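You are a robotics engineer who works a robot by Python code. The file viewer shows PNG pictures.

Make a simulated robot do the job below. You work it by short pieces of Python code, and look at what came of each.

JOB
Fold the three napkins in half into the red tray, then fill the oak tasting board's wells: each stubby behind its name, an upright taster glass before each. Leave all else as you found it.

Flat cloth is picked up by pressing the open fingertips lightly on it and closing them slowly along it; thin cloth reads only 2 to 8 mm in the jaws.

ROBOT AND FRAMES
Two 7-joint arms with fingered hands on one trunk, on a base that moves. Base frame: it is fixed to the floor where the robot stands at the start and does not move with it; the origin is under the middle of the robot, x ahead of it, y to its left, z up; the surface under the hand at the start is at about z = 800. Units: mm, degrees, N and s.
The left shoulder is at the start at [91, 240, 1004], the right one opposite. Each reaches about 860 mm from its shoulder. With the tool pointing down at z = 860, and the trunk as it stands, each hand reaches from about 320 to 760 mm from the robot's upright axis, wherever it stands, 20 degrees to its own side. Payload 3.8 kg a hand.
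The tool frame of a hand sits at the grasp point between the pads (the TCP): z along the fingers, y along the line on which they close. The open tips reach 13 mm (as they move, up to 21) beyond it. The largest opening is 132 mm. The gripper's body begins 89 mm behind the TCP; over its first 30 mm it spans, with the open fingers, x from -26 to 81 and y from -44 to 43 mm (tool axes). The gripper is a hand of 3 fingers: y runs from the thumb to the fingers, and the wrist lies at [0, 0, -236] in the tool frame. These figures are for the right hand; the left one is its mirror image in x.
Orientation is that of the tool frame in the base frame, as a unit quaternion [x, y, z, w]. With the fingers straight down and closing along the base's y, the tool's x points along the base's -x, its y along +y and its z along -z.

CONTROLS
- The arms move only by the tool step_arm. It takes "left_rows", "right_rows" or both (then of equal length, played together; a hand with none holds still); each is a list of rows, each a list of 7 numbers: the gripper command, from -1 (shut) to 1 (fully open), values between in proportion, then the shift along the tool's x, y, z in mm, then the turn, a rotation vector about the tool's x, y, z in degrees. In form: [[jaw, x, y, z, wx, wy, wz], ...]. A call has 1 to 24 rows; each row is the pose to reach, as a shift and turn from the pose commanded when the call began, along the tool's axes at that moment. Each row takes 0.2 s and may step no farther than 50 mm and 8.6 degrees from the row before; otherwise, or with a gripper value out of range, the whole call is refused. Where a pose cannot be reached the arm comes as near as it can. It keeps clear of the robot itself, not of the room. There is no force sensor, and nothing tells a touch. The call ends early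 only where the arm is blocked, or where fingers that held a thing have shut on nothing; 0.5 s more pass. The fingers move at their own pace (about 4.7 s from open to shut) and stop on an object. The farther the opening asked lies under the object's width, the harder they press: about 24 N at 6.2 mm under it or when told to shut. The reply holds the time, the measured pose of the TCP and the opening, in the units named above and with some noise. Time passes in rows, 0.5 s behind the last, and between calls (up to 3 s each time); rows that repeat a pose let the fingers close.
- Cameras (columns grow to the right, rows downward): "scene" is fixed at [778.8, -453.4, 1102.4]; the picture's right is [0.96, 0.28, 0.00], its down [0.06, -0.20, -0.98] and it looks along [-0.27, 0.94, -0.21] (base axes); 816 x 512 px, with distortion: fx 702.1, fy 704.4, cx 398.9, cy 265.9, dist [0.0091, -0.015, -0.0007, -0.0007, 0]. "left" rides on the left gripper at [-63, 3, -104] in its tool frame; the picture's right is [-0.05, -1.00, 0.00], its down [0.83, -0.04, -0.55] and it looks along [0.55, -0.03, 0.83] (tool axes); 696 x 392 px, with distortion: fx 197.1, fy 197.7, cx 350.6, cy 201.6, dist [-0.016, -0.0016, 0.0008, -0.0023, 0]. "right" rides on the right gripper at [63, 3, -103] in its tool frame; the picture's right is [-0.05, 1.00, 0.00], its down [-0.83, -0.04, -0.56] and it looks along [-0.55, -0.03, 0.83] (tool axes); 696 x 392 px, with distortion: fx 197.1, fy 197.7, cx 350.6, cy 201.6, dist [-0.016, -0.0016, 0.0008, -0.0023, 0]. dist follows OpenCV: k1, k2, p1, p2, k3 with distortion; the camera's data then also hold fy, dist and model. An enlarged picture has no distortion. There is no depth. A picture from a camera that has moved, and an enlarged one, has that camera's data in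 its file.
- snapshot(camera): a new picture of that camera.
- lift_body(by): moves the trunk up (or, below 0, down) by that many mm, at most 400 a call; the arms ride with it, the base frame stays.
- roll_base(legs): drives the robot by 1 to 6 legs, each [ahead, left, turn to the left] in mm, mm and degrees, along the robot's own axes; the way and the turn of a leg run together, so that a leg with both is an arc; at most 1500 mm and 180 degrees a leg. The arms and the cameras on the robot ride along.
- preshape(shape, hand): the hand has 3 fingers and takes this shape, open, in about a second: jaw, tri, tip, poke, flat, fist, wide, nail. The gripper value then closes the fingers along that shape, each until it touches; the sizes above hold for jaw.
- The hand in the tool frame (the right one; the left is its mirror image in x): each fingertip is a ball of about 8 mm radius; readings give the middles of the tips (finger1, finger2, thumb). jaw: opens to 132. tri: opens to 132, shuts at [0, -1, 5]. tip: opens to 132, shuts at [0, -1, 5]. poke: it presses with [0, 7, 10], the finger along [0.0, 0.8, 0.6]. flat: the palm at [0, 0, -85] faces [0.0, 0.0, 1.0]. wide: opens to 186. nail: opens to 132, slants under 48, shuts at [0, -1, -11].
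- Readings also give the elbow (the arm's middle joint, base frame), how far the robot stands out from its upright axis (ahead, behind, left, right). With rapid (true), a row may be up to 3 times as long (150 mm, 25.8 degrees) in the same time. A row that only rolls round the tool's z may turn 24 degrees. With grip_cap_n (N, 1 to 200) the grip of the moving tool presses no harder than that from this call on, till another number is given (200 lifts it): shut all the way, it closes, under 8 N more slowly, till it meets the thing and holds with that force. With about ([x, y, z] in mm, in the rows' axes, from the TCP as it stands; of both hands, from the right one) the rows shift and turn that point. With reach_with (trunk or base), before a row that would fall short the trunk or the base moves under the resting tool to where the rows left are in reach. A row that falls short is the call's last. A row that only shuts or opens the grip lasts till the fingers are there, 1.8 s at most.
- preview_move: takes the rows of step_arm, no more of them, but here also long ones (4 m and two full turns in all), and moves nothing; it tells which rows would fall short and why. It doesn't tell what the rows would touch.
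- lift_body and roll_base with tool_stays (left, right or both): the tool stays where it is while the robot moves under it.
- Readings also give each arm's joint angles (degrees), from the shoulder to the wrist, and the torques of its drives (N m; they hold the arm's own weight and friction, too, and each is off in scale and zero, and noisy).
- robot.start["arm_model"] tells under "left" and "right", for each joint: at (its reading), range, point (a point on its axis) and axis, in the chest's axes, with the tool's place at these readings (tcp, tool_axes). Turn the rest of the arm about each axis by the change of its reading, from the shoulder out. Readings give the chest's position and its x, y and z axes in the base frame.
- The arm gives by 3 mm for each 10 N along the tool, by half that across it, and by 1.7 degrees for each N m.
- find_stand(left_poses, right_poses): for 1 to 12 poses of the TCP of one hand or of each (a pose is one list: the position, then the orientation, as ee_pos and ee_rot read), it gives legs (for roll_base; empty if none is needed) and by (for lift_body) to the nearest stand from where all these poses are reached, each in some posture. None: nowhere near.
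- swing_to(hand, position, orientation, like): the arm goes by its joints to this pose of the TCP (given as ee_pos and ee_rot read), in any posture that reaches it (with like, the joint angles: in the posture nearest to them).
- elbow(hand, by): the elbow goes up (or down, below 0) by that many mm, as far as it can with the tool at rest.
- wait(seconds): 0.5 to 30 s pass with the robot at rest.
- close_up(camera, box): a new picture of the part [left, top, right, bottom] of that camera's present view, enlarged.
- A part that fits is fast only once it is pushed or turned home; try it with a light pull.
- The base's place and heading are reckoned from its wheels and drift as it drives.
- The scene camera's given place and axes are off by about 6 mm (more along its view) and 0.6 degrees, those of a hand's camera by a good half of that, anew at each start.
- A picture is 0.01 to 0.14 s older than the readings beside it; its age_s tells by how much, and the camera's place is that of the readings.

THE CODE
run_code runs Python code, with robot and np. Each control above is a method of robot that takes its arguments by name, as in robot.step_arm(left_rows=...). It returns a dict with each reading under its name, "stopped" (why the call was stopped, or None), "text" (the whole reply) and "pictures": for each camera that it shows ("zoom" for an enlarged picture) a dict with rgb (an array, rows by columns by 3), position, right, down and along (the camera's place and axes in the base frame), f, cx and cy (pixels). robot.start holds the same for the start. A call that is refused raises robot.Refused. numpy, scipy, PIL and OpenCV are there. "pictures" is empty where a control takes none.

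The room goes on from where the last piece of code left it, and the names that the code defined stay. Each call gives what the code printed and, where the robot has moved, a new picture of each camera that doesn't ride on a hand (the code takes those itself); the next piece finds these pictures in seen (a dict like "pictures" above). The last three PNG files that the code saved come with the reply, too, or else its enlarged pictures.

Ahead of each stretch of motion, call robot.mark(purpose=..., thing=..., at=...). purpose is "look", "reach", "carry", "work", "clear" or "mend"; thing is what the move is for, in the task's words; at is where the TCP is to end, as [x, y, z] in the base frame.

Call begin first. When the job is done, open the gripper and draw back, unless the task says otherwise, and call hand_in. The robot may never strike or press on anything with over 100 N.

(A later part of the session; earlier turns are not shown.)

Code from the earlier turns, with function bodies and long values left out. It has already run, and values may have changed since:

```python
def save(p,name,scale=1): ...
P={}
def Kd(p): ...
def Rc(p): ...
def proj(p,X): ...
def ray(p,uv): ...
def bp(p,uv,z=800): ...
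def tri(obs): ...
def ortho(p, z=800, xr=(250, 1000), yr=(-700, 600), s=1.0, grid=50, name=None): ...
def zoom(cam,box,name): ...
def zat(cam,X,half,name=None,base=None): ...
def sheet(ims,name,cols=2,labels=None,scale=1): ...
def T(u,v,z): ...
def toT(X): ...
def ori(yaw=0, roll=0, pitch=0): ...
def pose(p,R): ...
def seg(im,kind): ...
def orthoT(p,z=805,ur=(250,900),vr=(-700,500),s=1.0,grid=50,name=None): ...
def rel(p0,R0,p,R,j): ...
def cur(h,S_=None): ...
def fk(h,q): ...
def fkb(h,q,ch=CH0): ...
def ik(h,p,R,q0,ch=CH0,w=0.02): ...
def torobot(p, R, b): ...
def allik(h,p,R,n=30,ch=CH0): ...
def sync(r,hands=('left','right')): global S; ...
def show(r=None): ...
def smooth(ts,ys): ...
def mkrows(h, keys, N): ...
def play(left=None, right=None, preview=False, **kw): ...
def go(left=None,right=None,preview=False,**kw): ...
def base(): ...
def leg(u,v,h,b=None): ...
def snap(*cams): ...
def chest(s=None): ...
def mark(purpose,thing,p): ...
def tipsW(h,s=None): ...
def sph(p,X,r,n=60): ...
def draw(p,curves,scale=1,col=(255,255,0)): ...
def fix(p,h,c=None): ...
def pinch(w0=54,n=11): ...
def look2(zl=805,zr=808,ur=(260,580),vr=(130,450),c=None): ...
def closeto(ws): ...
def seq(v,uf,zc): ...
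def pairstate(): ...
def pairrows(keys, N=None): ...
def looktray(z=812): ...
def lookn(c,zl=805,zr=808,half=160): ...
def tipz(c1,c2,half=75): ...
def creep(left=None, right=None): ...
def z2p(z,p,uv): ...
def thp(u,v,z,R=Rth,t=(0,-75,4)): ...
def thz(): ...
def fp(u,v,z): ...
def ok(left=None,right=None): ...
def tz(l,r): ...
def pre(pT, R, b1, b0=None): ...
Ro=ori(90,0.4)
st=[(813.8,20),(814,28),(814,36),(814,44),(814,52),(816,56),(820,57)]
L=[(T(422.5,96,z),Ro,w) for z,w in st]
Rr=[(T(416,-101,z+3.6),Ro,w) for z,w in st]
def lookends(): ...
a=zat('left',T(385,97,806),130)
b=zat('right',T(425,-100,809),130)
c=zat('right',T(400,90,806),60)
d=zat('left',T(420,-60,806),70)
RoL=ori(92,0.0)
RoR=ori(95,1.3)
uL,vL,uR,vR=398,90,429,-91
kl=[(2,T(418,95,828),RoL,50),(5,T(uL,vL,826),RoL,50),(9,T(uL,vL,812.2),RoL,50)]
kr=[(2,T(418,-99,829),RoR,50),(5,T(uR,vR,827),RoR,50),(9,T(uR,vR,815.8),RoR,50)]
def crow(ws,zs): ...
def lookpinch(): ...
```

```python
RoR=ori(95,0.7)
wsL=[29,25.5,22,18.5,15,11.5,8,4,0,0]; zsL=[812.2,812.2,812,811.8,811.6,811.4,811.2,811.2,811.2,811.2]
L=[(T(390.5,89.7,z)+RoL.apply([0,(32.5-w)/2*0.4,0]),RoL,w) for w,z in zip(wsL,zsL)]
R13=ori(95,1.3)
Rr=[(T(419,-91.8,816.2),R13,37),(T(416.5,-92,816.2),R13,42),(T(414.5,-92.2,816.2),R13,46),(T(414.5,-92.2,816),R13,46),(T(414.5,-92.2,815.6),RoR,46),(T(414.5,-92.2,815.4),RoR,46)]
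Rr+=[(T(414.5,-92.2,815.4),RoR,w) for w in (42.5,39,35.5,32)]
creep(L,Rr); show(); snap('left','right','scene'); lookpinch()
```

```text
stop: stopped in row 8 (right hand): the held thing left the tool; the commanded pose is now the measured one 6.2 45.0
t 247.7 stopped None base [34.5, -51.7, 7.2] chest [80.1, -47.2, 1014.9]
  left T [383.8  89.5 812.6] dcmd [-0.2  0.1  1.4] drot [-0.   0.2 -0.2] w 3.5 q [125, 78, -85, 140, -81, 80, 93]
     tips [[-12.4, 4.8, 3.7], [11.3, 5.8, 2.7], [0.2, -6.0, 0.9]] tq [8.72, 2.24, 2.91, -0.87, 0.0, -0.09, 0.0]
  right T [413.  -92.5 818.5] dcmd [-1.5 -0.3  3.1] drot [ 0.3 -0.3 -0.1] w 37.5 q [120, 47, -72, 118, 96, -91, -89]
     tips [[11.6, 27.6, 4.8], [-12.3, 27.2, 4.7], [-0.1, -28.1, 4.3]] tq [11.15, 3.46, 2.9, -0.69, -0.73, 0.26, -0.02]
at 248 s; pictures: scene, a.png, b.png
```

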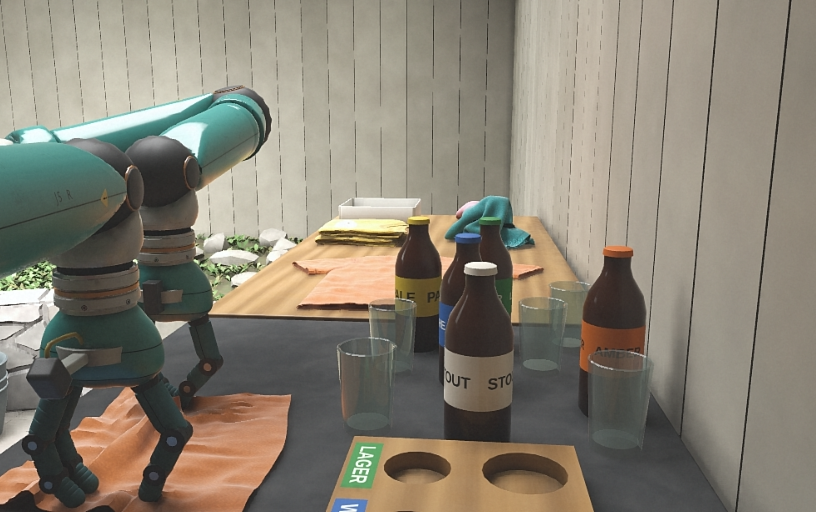

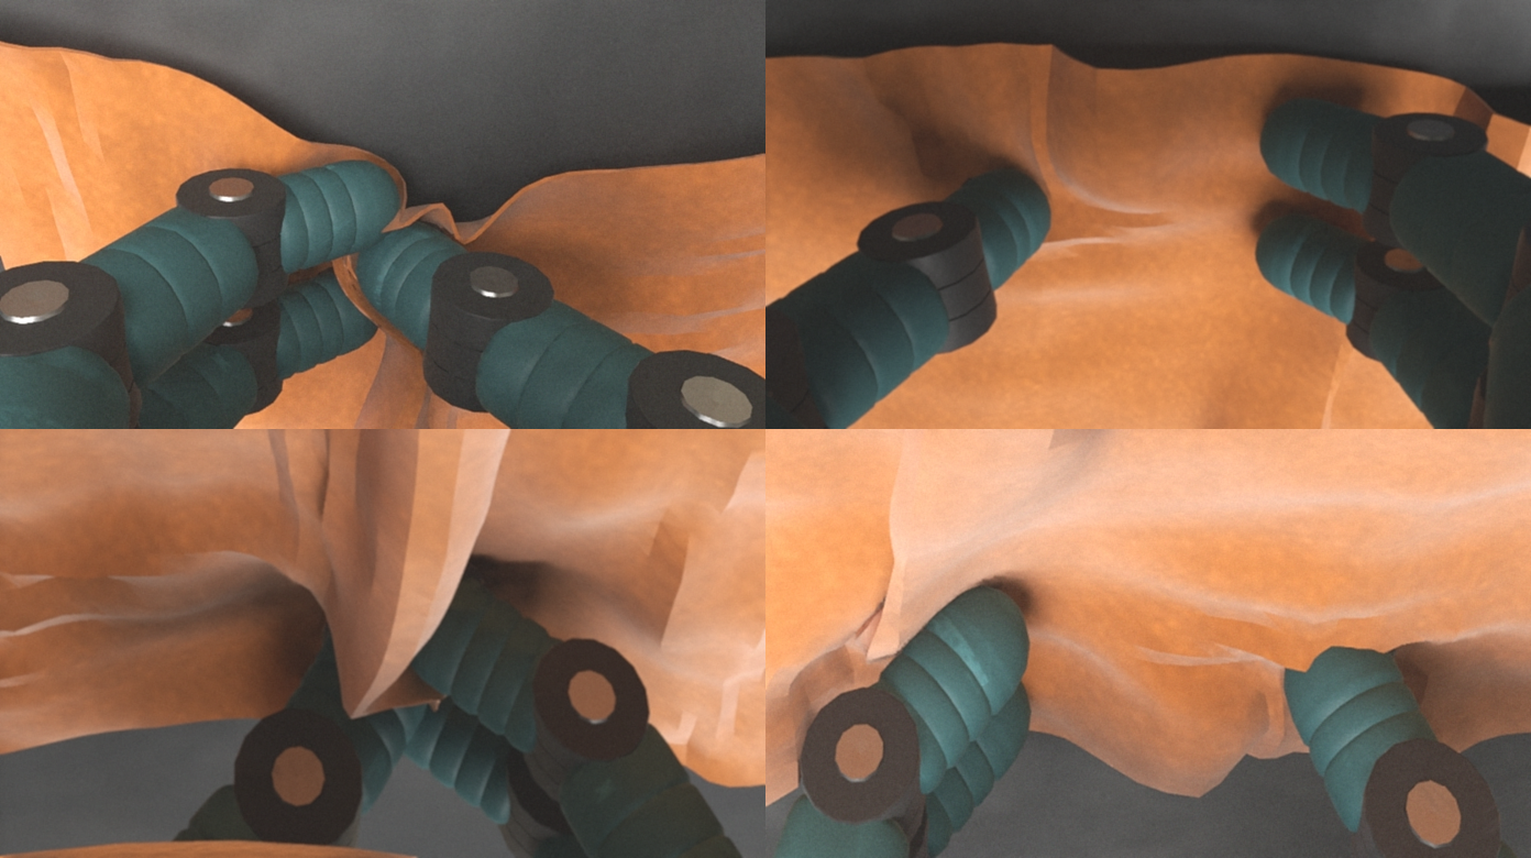

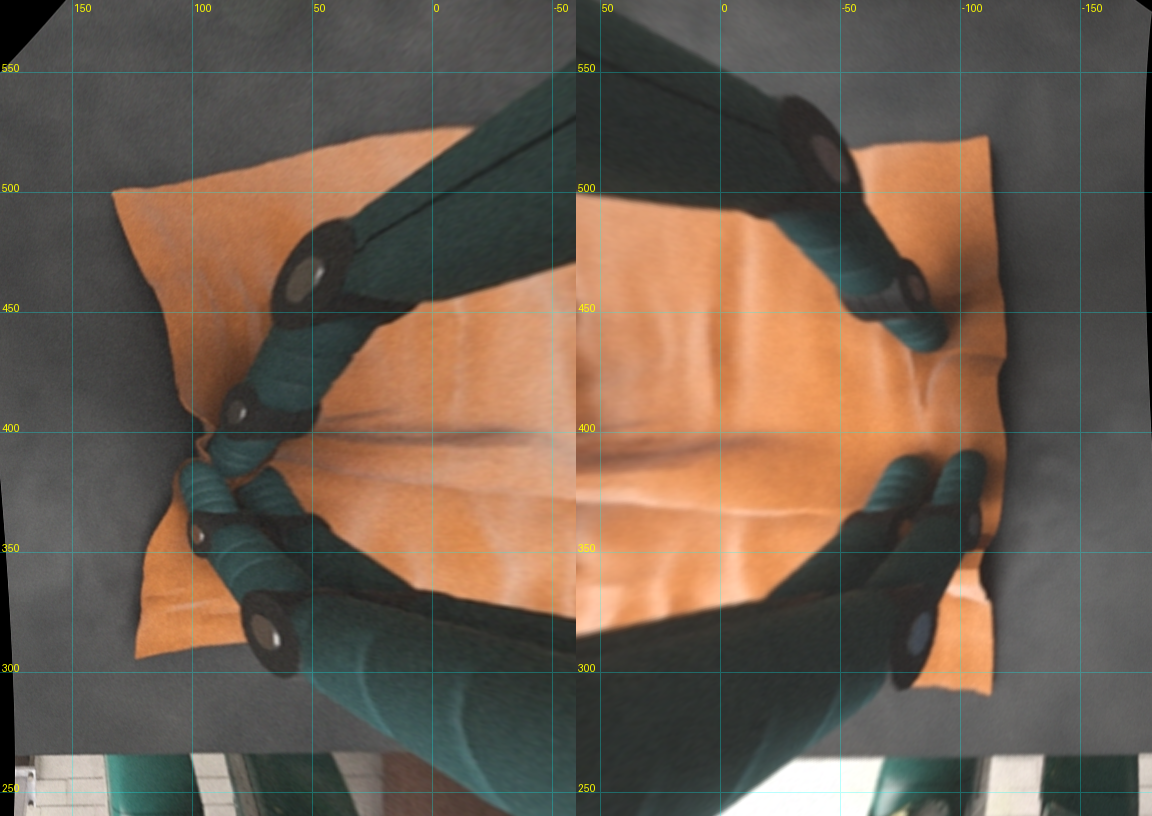

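```python
mark('mend','orange napkin',T(398,90,813))
Rl3=ori(92,-4); Rr3=ori(95,3.5)
def LP(u,z,R,w): return (T(u,89.7+(u-384)*0.035,z),R,w)
def RP(u,z,R,w): return (T(u,-92.3+(u-413)*0.087,z),R,w)
L=[LP(384,813,ori(92,-2),6),LP(387,814.3,Rl3,12),LP(390,814.7,Rl3,18),LP(393,815,Rl3,24),LP(395.5,815.3,Rl3,29),LP(396,815.3,Rl3,30),LP(396,814,ori(92,-2),30),LP(396,812.6,RoL,30)]
RoR=ori(95,0.3)
Rr=[RP(413,818,ori(95,2),38),RP(411,819.5,Rr3,42),RP(408,819.8,Rr3,48),RP(405,820,Rr3,54),RP(403.5,820,Rr3,57),RP(403.5,820,Rr3,57),RP(403.5,818,ori(95,1.8),57),RP(403.5,816.3,RoR,57)]
creep(L,Rr); show(); snap('left','right','scene'); lookpinch()
```

```text
t 249.8 stopped None base [34.4, -51.7, 7.2] chest [80.4, -47.0, 1014.9]
  left T [396.1  89.8 814.7] dcmd [ 0.1 -0.3  2.1] drot [ 0.1 -0.1  0. ] w 33.2 q [125, 77, -84, 138, -81, 80, 91]
     tips [[-12.0, 26.2, 5.8], [12.5, 26.1, 4.4], [-0.1, -23.2, 4.4]] tq [8.58, 2.33, 2.95, -0.72, -0.51, -0.16, 0.09]
  right T [402.4 -92.9 816.9] dcmd [-1.1  0.2  0.6] drot [ 0.4  0.3 -0.3] w 39.2 q [119, 47, -72, 121, 96, -90, -87]
     tips [[12.0, 24.2, 3.6], [-12.1, 23.1, 4.4], [-0.4, -27.0, 2.5]] tq [12.53, 4.41, 3.75, 0.17, -0.06, -0.35, 0.03]
at 250 s; pictures: scene, a.png, b.png
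```

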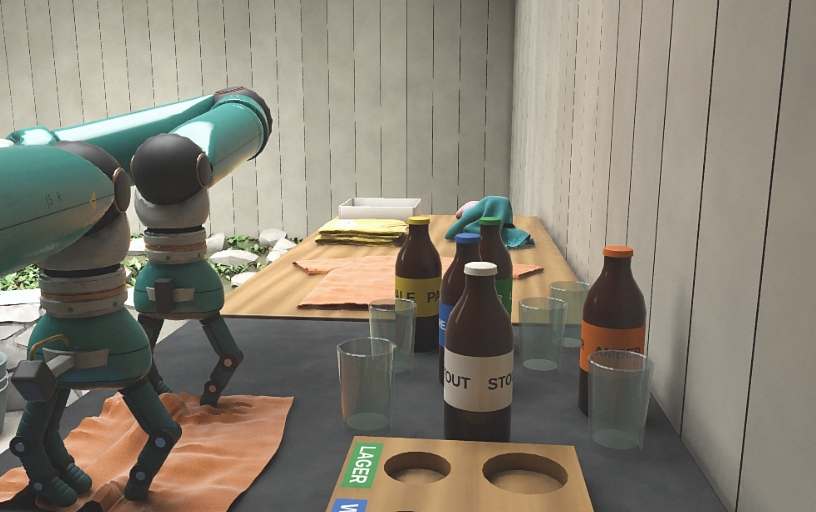

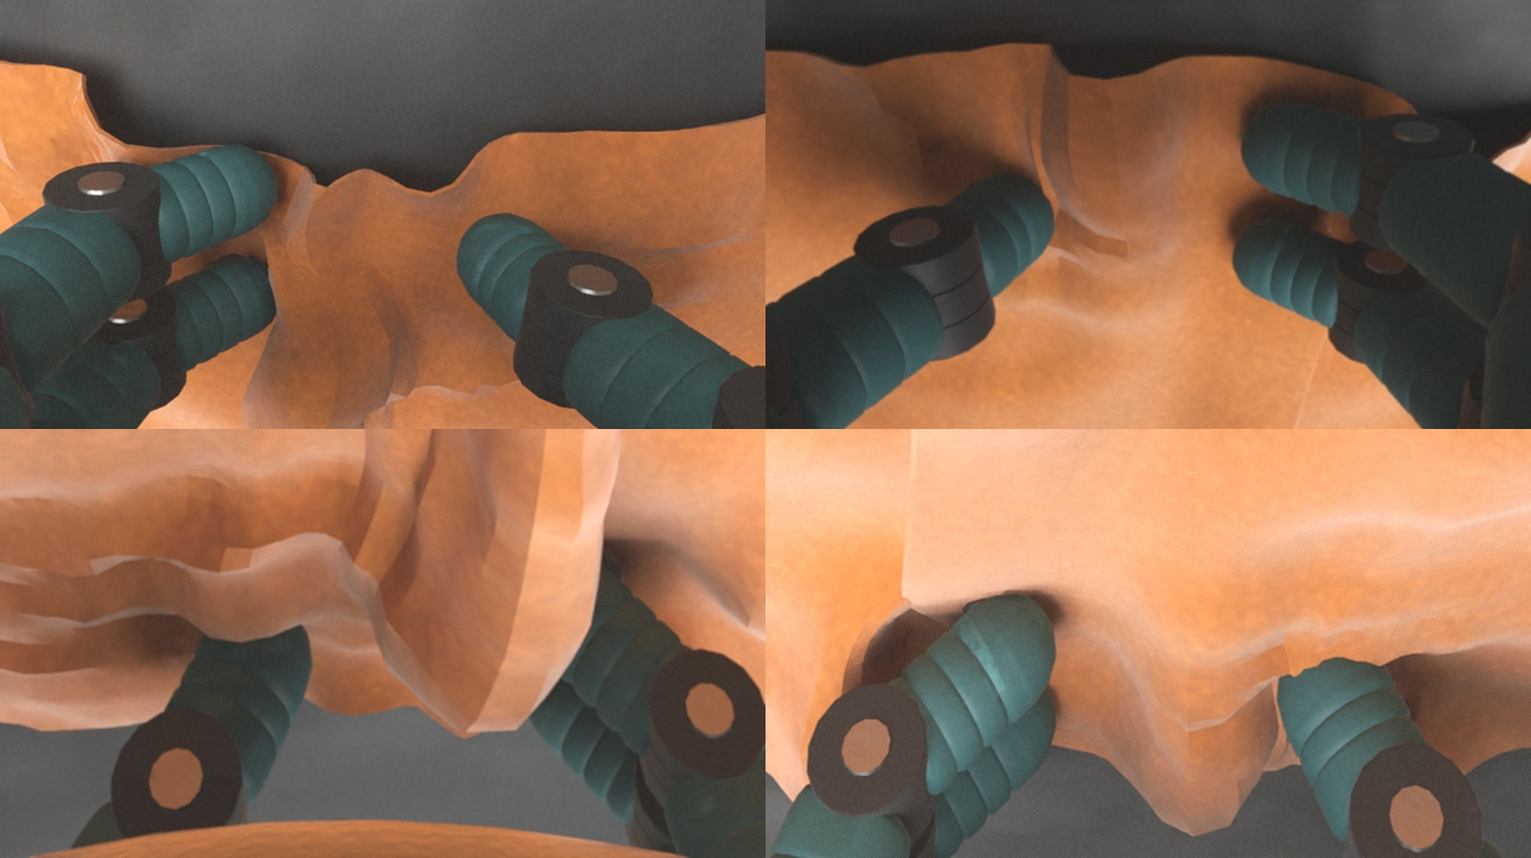

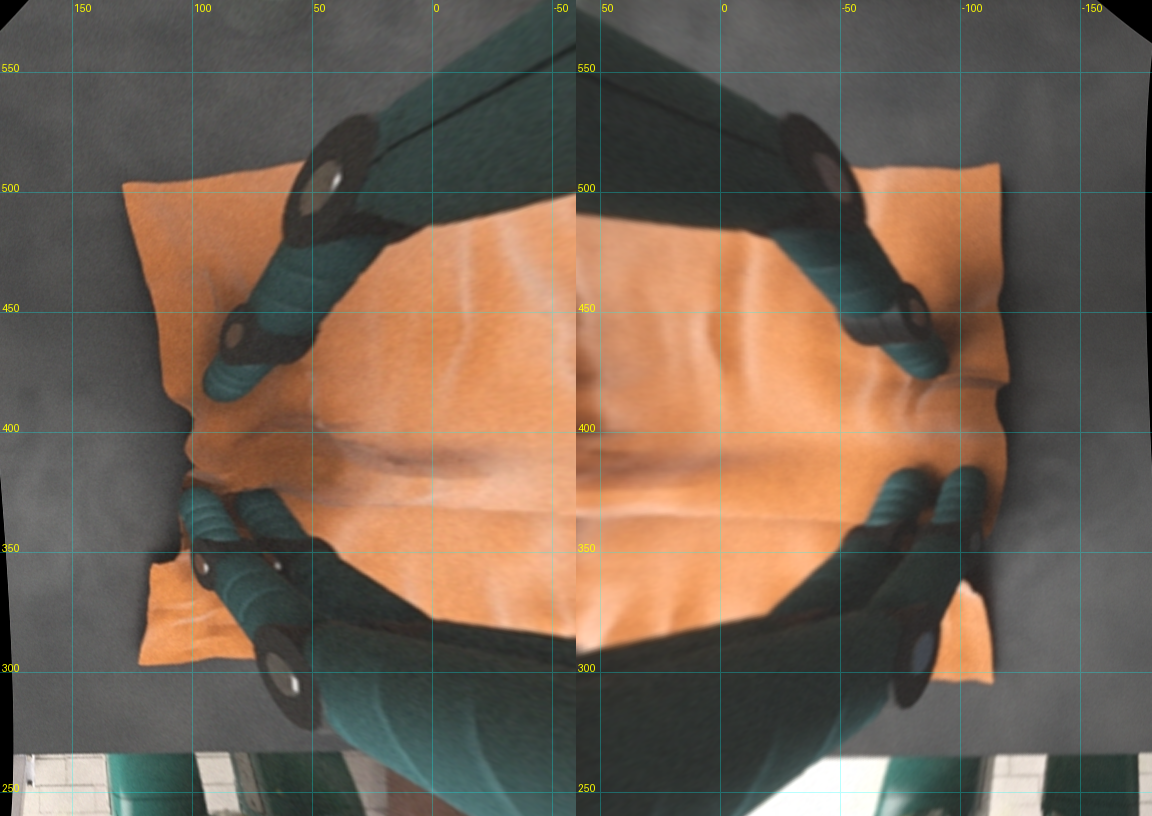

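```python
r=robot.snapshot(camera='right'); print({k:r[k] for k in r if 'width' in k or 'finger' in k or k=='t'}); print(r['text'][:600])
snap('left','right'); lookends()
```

```text
{}
taken
at 250 s; pictures: b.png
```

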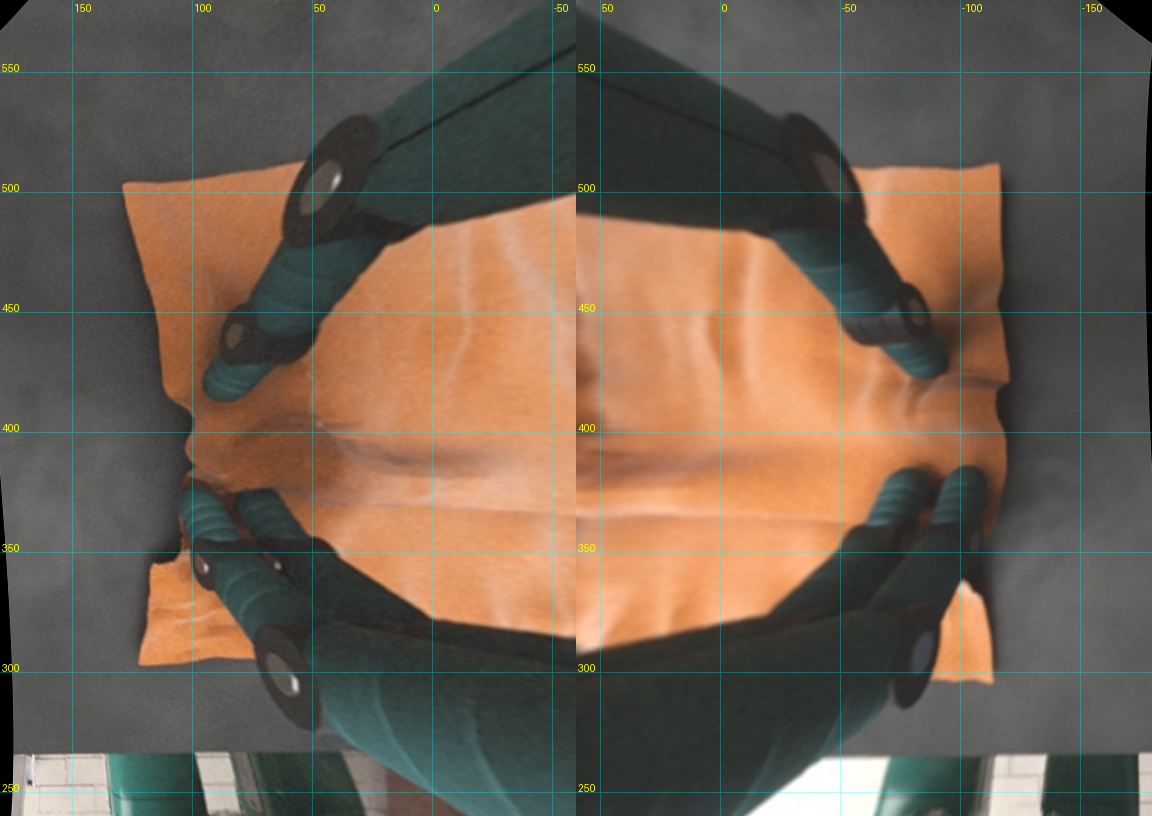

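```python
mark('work','orange napkin',T(395,90,812))
wl=[30,26.5,23,19.5,16,12.5,9,5,0,0,0]; wr=[36,32.5,29,25.5,22,18,14,10,5,0,0]
L=[LP(395.5,z,RoL,w) for w,z in zip(wl,[813.2,813.2,813,812.8,812.6,812.4,812.2,812,812,812,812])]
Rr=[RP(402,z,ori(95,ro),w) for w,z,ro in zip(wr,[818,818.3,818.2,817.8,817.3,816.8,816.3,815.8,815.6,815.6,815.6],[-2.5,-3.5,-3.5,-3,-2.5,-2,-1,0,0,0,0])]
creep(L,Rr); show(); snap('left','right','scene'); lookpinch()
```

```text
stop: stopped in row 2 (right hand): the held thing left the tool; the commanded pose is now the measured one 27.0 32.8
t 254.1 stopped None base [34.5, -51.7, 7.2] chest [80.1, -47.2, 1014.9]
  left T [393.2  89.8 813.9] dcmd [-2.3 -0.3  1.9] drot [-0.   0.2 -0.2] w 0.0 q [124, 78, -84, 138, -81, 80, 91]
     tips [[-11.3, 7.5, 3.2], [12.0, 9.4, 4.8], [-0.3, -1.5, 2.1]] tq [8.78, 3.75, 2.72, -2.85, -1.44, -0.06, 0.05]
  right T [399.4 -93.1 815.4] dcmd [-2.6  0.2 -0.2] drot [ 0.1 -0.1  0.1] w 8.2 q [119, 47, -72, 122, 95, -91, -86]
     tips [[11.7, 8.3, 2.7], [-11.9, 6.7, 3.2], [-0.1, -3.0, -0.1]] tq [13.29, 3.95, 4.53, 0.09, -0.25, 0.07, 0.04]
at 254 s; pictures: scene, a.png, b.png
```

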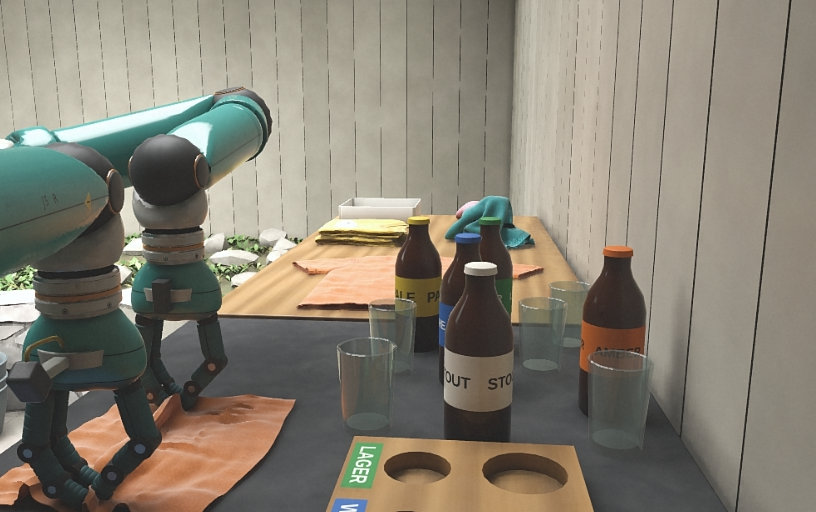

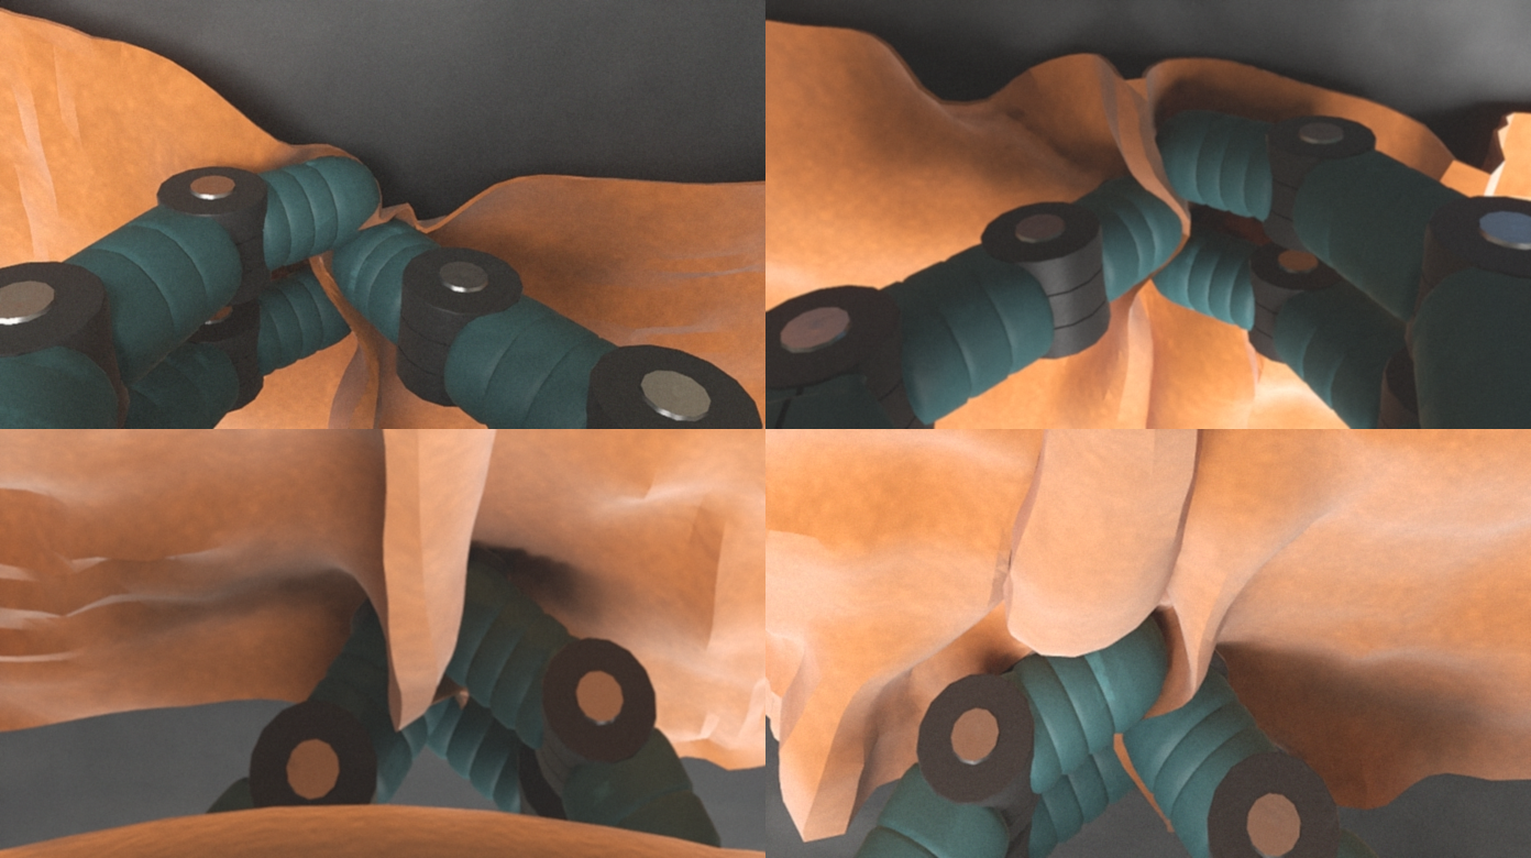

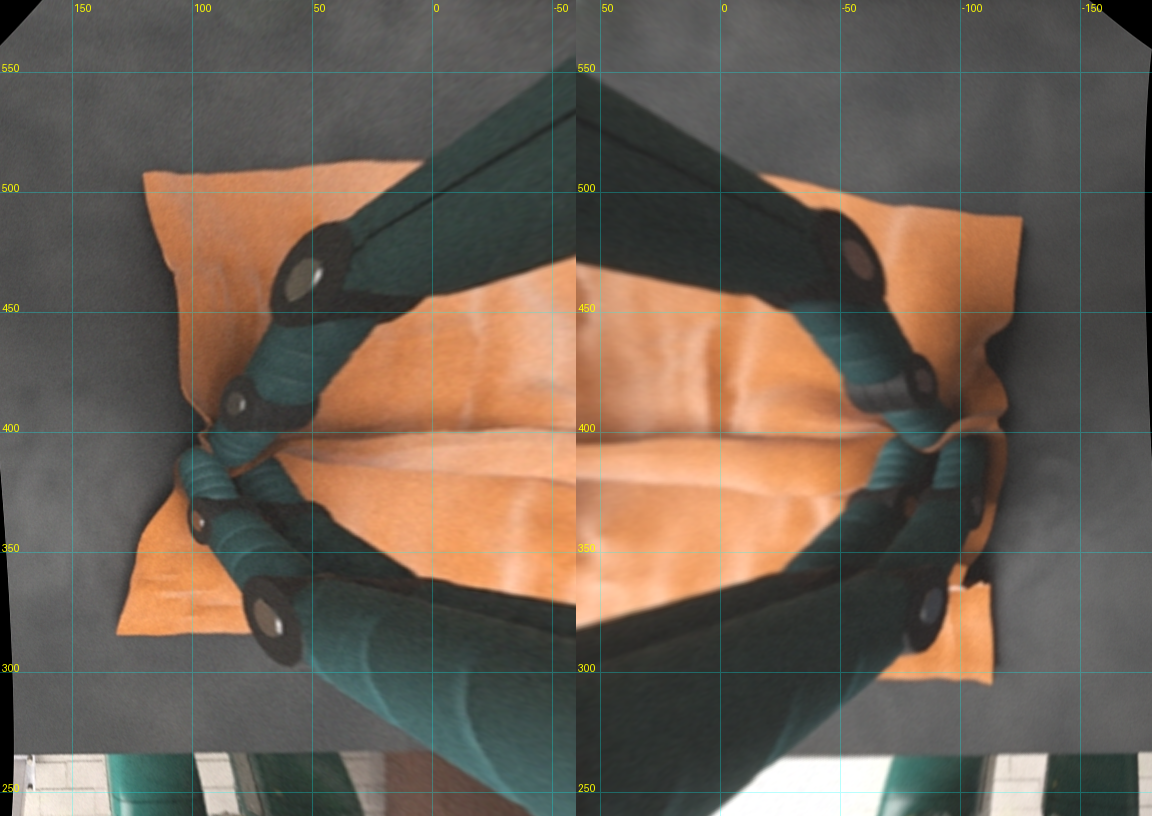

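```python
mark('mend','orange napkin',T(395,90,814))
L=[LP(394,z,ori(92,-4),w) for w,z in [(4,812.6),(10,812.8),(16,813.5),(22,814),(28,814.5),(34,814.9),(40,815.2),(40,815.2),(40,815.2)]]
Rr=[RP(400,z,ori(95,4.7),w) for w,z in [(4,816),(10,816.2),(15,816.9),(20,817.5),(25,818),(30,818.4),(30,818.4),(30,818.4),(30,818.4)]]
creep(L,Rr); show(); snap('left','right','scene'); lookpinch()
```

```text
t 257.2 stopped None base [34.4, -51.8, 7.2] chest [80.4, -47.3, 1014.9]
  left T [394.   89.7 817.2] dcmd [-0.  -0.4  2. ] drot [-0.   0.   0.1] w 42.8 q [125, 78, -84, 141, -84, 80, 95]
     tips [[-12.4, 30.8, 5.6], [11.7, 32.7, 5.6], [0.1, -28.7, 4.6]] tq [8.31, 1.5, 2.2, -0.14, 0.41, 0.13, -0.02]
  right T [397.  -93.1 817.8] dcmd [-3.   0.3 -0.6] drot [ 0.1 -0.1  0.1] w 29.0 q [119, 46, -72, 118, 100, -92, -89]
     tips [[12.2, 22.4, 4.4], [-11.7, 22.0, 4.9], [-0.3, -18.6, 1.9]] tq [13.69, 4.55, 4.62, -0.35, -0.65, -0.05, 0.06]
at 257 s; pictures: scene, a.png, b.png
```

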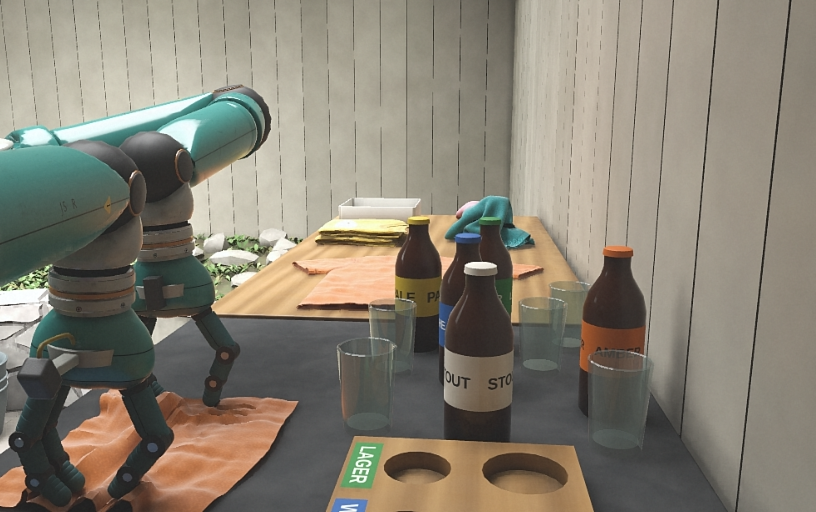

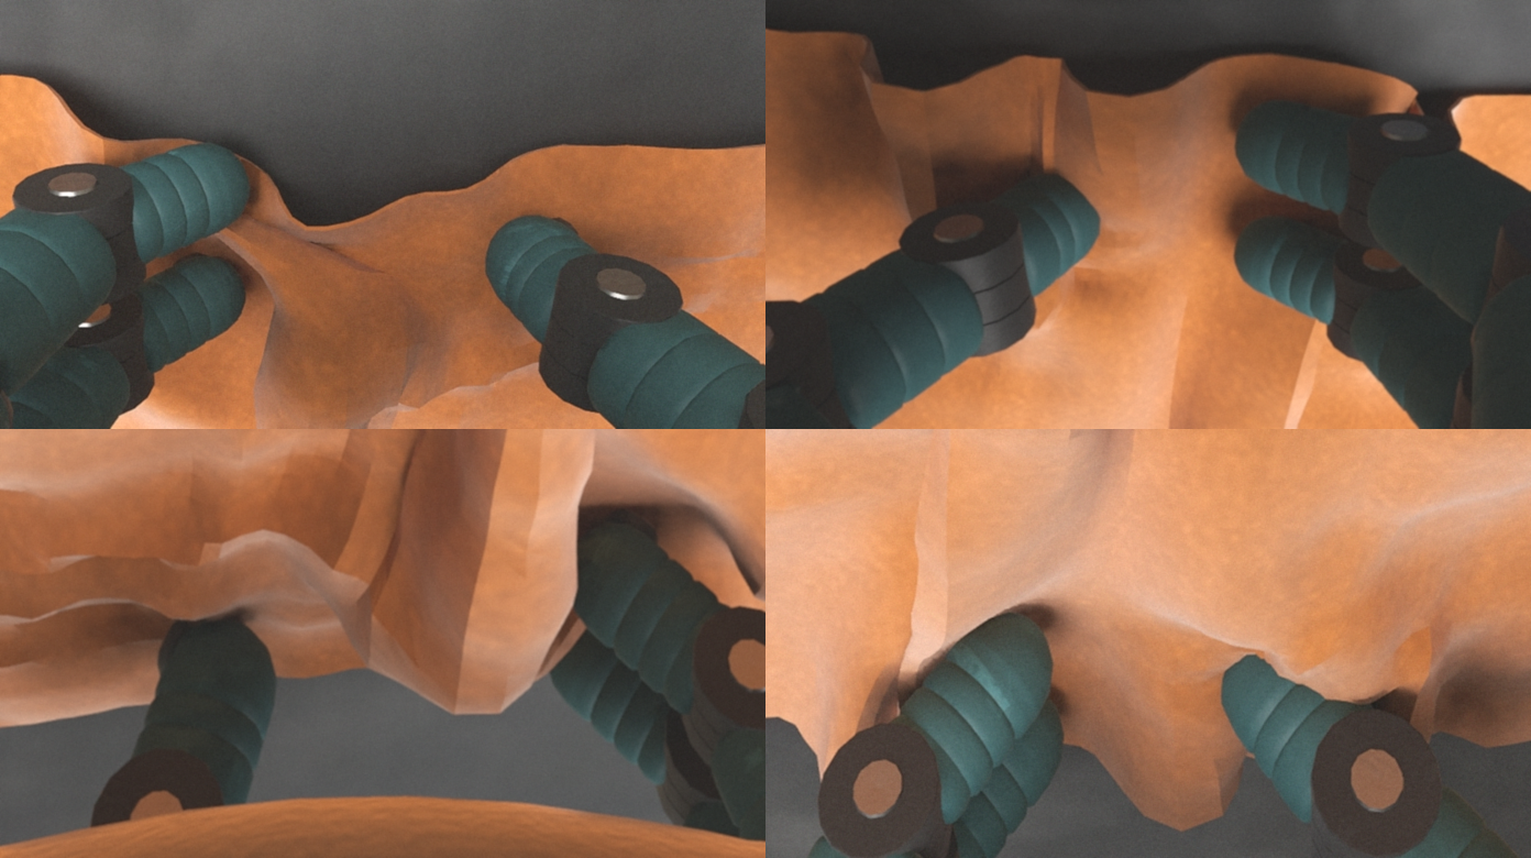

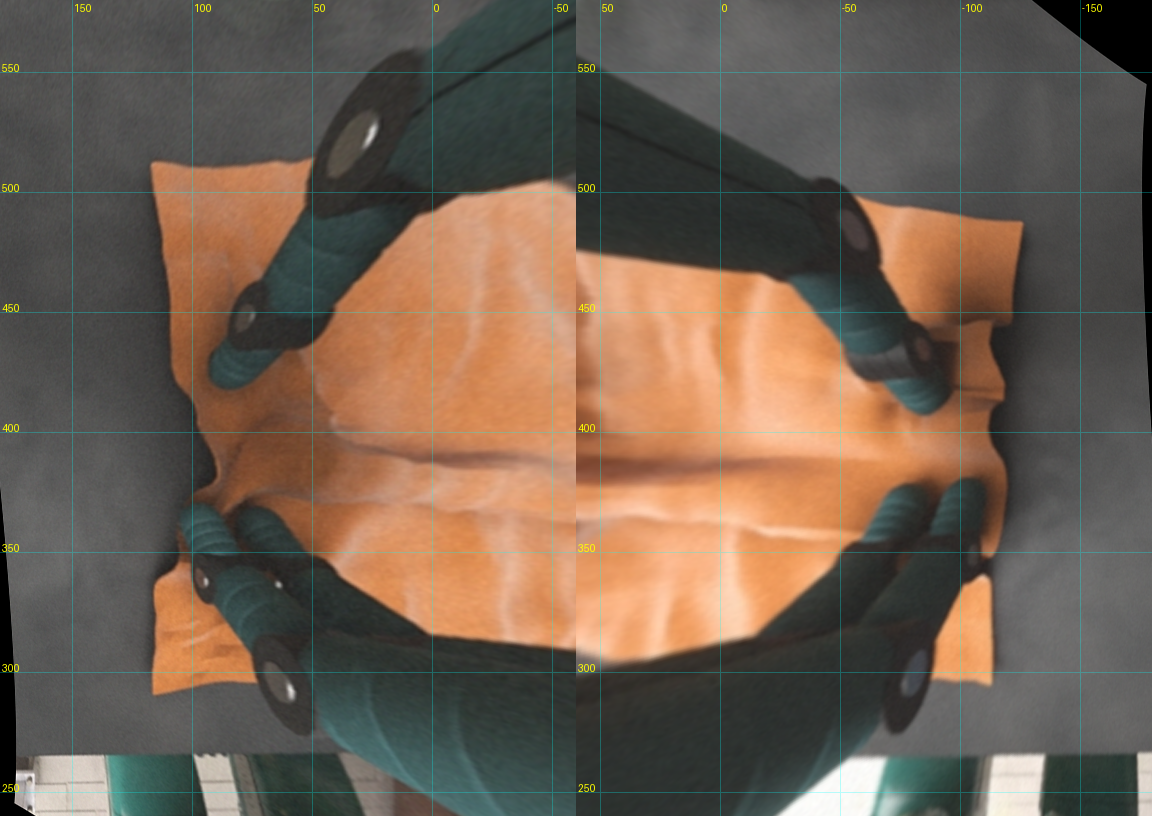

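```python
mark('work','orange napkin',T(394,90,812))
wl=[41,41,37,33,29,25,21,17,13,9,5,0,0,0]; wr=[30,30,30,30,27,23.5,20,16.5,13,9,5,0,0,0]
L=[LP(394,813.0+(w/2+8)*0.044-(1.2 if w<14 else 0),ori(92,2.5),w) for w in wl]
Rr=[RP(398,816.6+(w/2+8)*0.044-(1.5 if w<18 else 0),ori(95,-1.8),w) for w in wr]
creep(L,Rr); show(); snap('left','right','scene'); lookpinch()
```

```text
t 262.2 stopped None base [34.5, -51.7, 7.2] chest [80.8, -47.2, 1015.1]
  left T [394.   89.9 812.7] dcmd [ 0.  -0.2  0.5] drot [0.1 0.1 0.1] w 5.0 q [124, 77, -84, 136, -79, 81, 89]
     tips [[-11.8, 5.3, 2.9], [12.0, 6.7, 3.0], [-0.3, -4.1, 0.3]] tq [10.23, 2.82, 3.6, -1.27, 0.01, 0.06, -0.03]
  right T [395.6 -93.6 815.4] dcmd [-2.4  0.  -0.1] drot [ 0.3 -0.1 -0.2] w 0.0 q [119, 47, -72, 124, 94, -90, -84]
     tips [[12.8, 4.9, 1.5], [-11.9, 3.1, 2.2], [0.1, 3.1, -1.2]] tq [13.21, 4.07, 4.53, 0.04, -0.26, 0.08, 0.05]
at 262 s; pictures: scene, a.png, b.png
```

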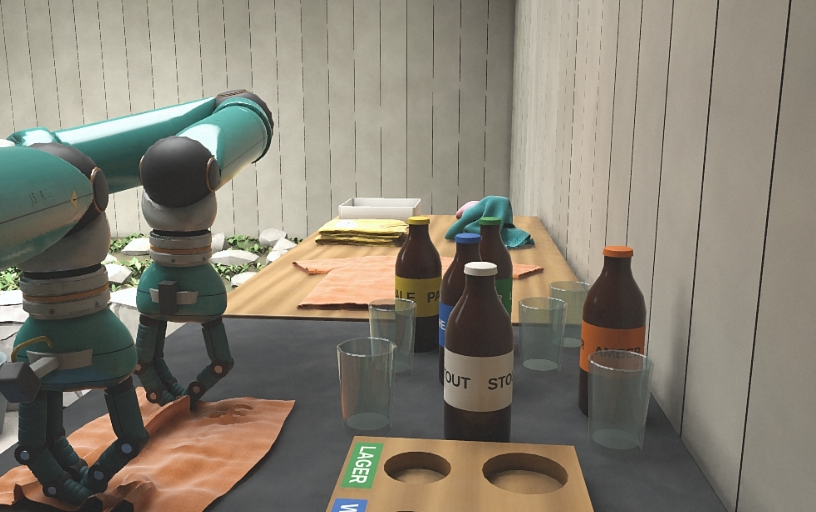

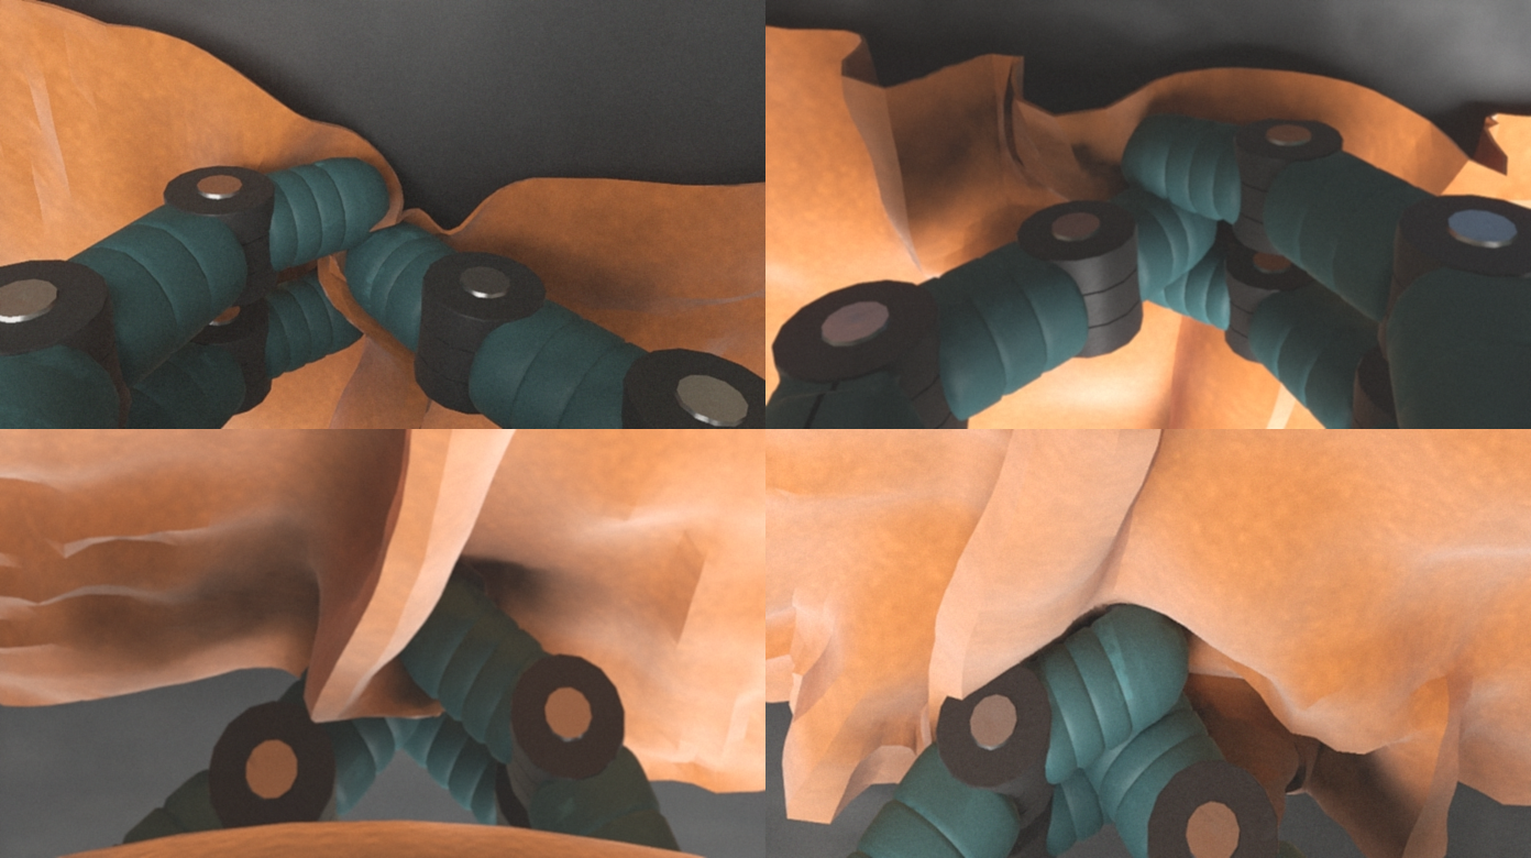

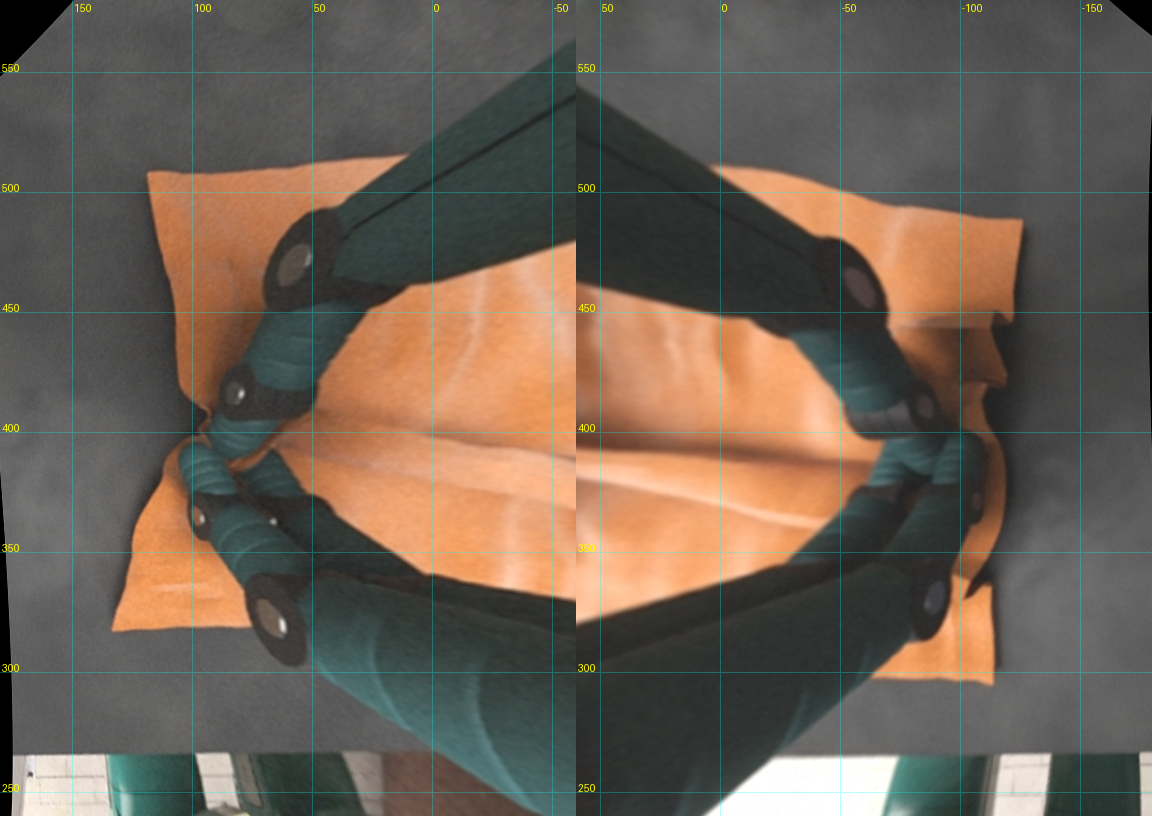

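```python
mark('mend','orange napkin',T(392,90,822))
L=[LP(u,z,ori(92,ro),w) for u,w,z,ro in [(394,4,812.6,-1),(394,10,812.8,-4),(393,16,813.5,-4),(392,22,814,-4),(391,28,814.5,-4),(390,34,814.9,-4),(389,40,815.2,-4),(389,40,815.2,-4),(389,40,815.2,-4),(389,40,819,-2),(389,40,826,0),(389,40,830,0)]]
kr=[(3,T(397,-93,828),ori(95,0.7),10),(6,T(392,-85,850),ori(92,0.7),26),(12,T(380,-62,848),ori(88,0.7),44)]
creep(L,mkrows('right',kr,12)); show(); snap('left','right','scene'); lookpinch()
c=zat('scene',T(400,20,815),150); save(c,'s.png',1.3)
```

```text
t 265.2 stopped None base [34.5, -51.7, 7.2] chest [80.9, -47.0, 1015.6]
  left T [389.   89.9 829.5] dcmd [ 0.   0.  -0.5] drot [ 0.  -0.2 -0.2] w 40.5 q [125, 78, -82, 139, -78, 82, 92]
     tips [[-12.2, 28.8, 4.8], [11.8, 27.9, 5.7], [-0.1, -29.6, 3.9]] tq [9.9, 2.81, 3.71, -1.62, -0.15, -0.04, 0.03]
  right T [378.7 -62.  846.3] dcmd [-1.3 -0.  -1.7] drot [-0.2  0.   0.1] w 43.5 q [125, 41, -71, 120, 100, -92, -74]
     tips [[12.4, 30.2, 4.7], [-12.6, 29.7, 6.0], [0.0, -31.3, 3.6]] tq [14.13, 4.46, 5.61, 0.13, 0.02, 0.0, 0.04]
at 265 s; pictures: scene, a.png, b.png, s.png
```

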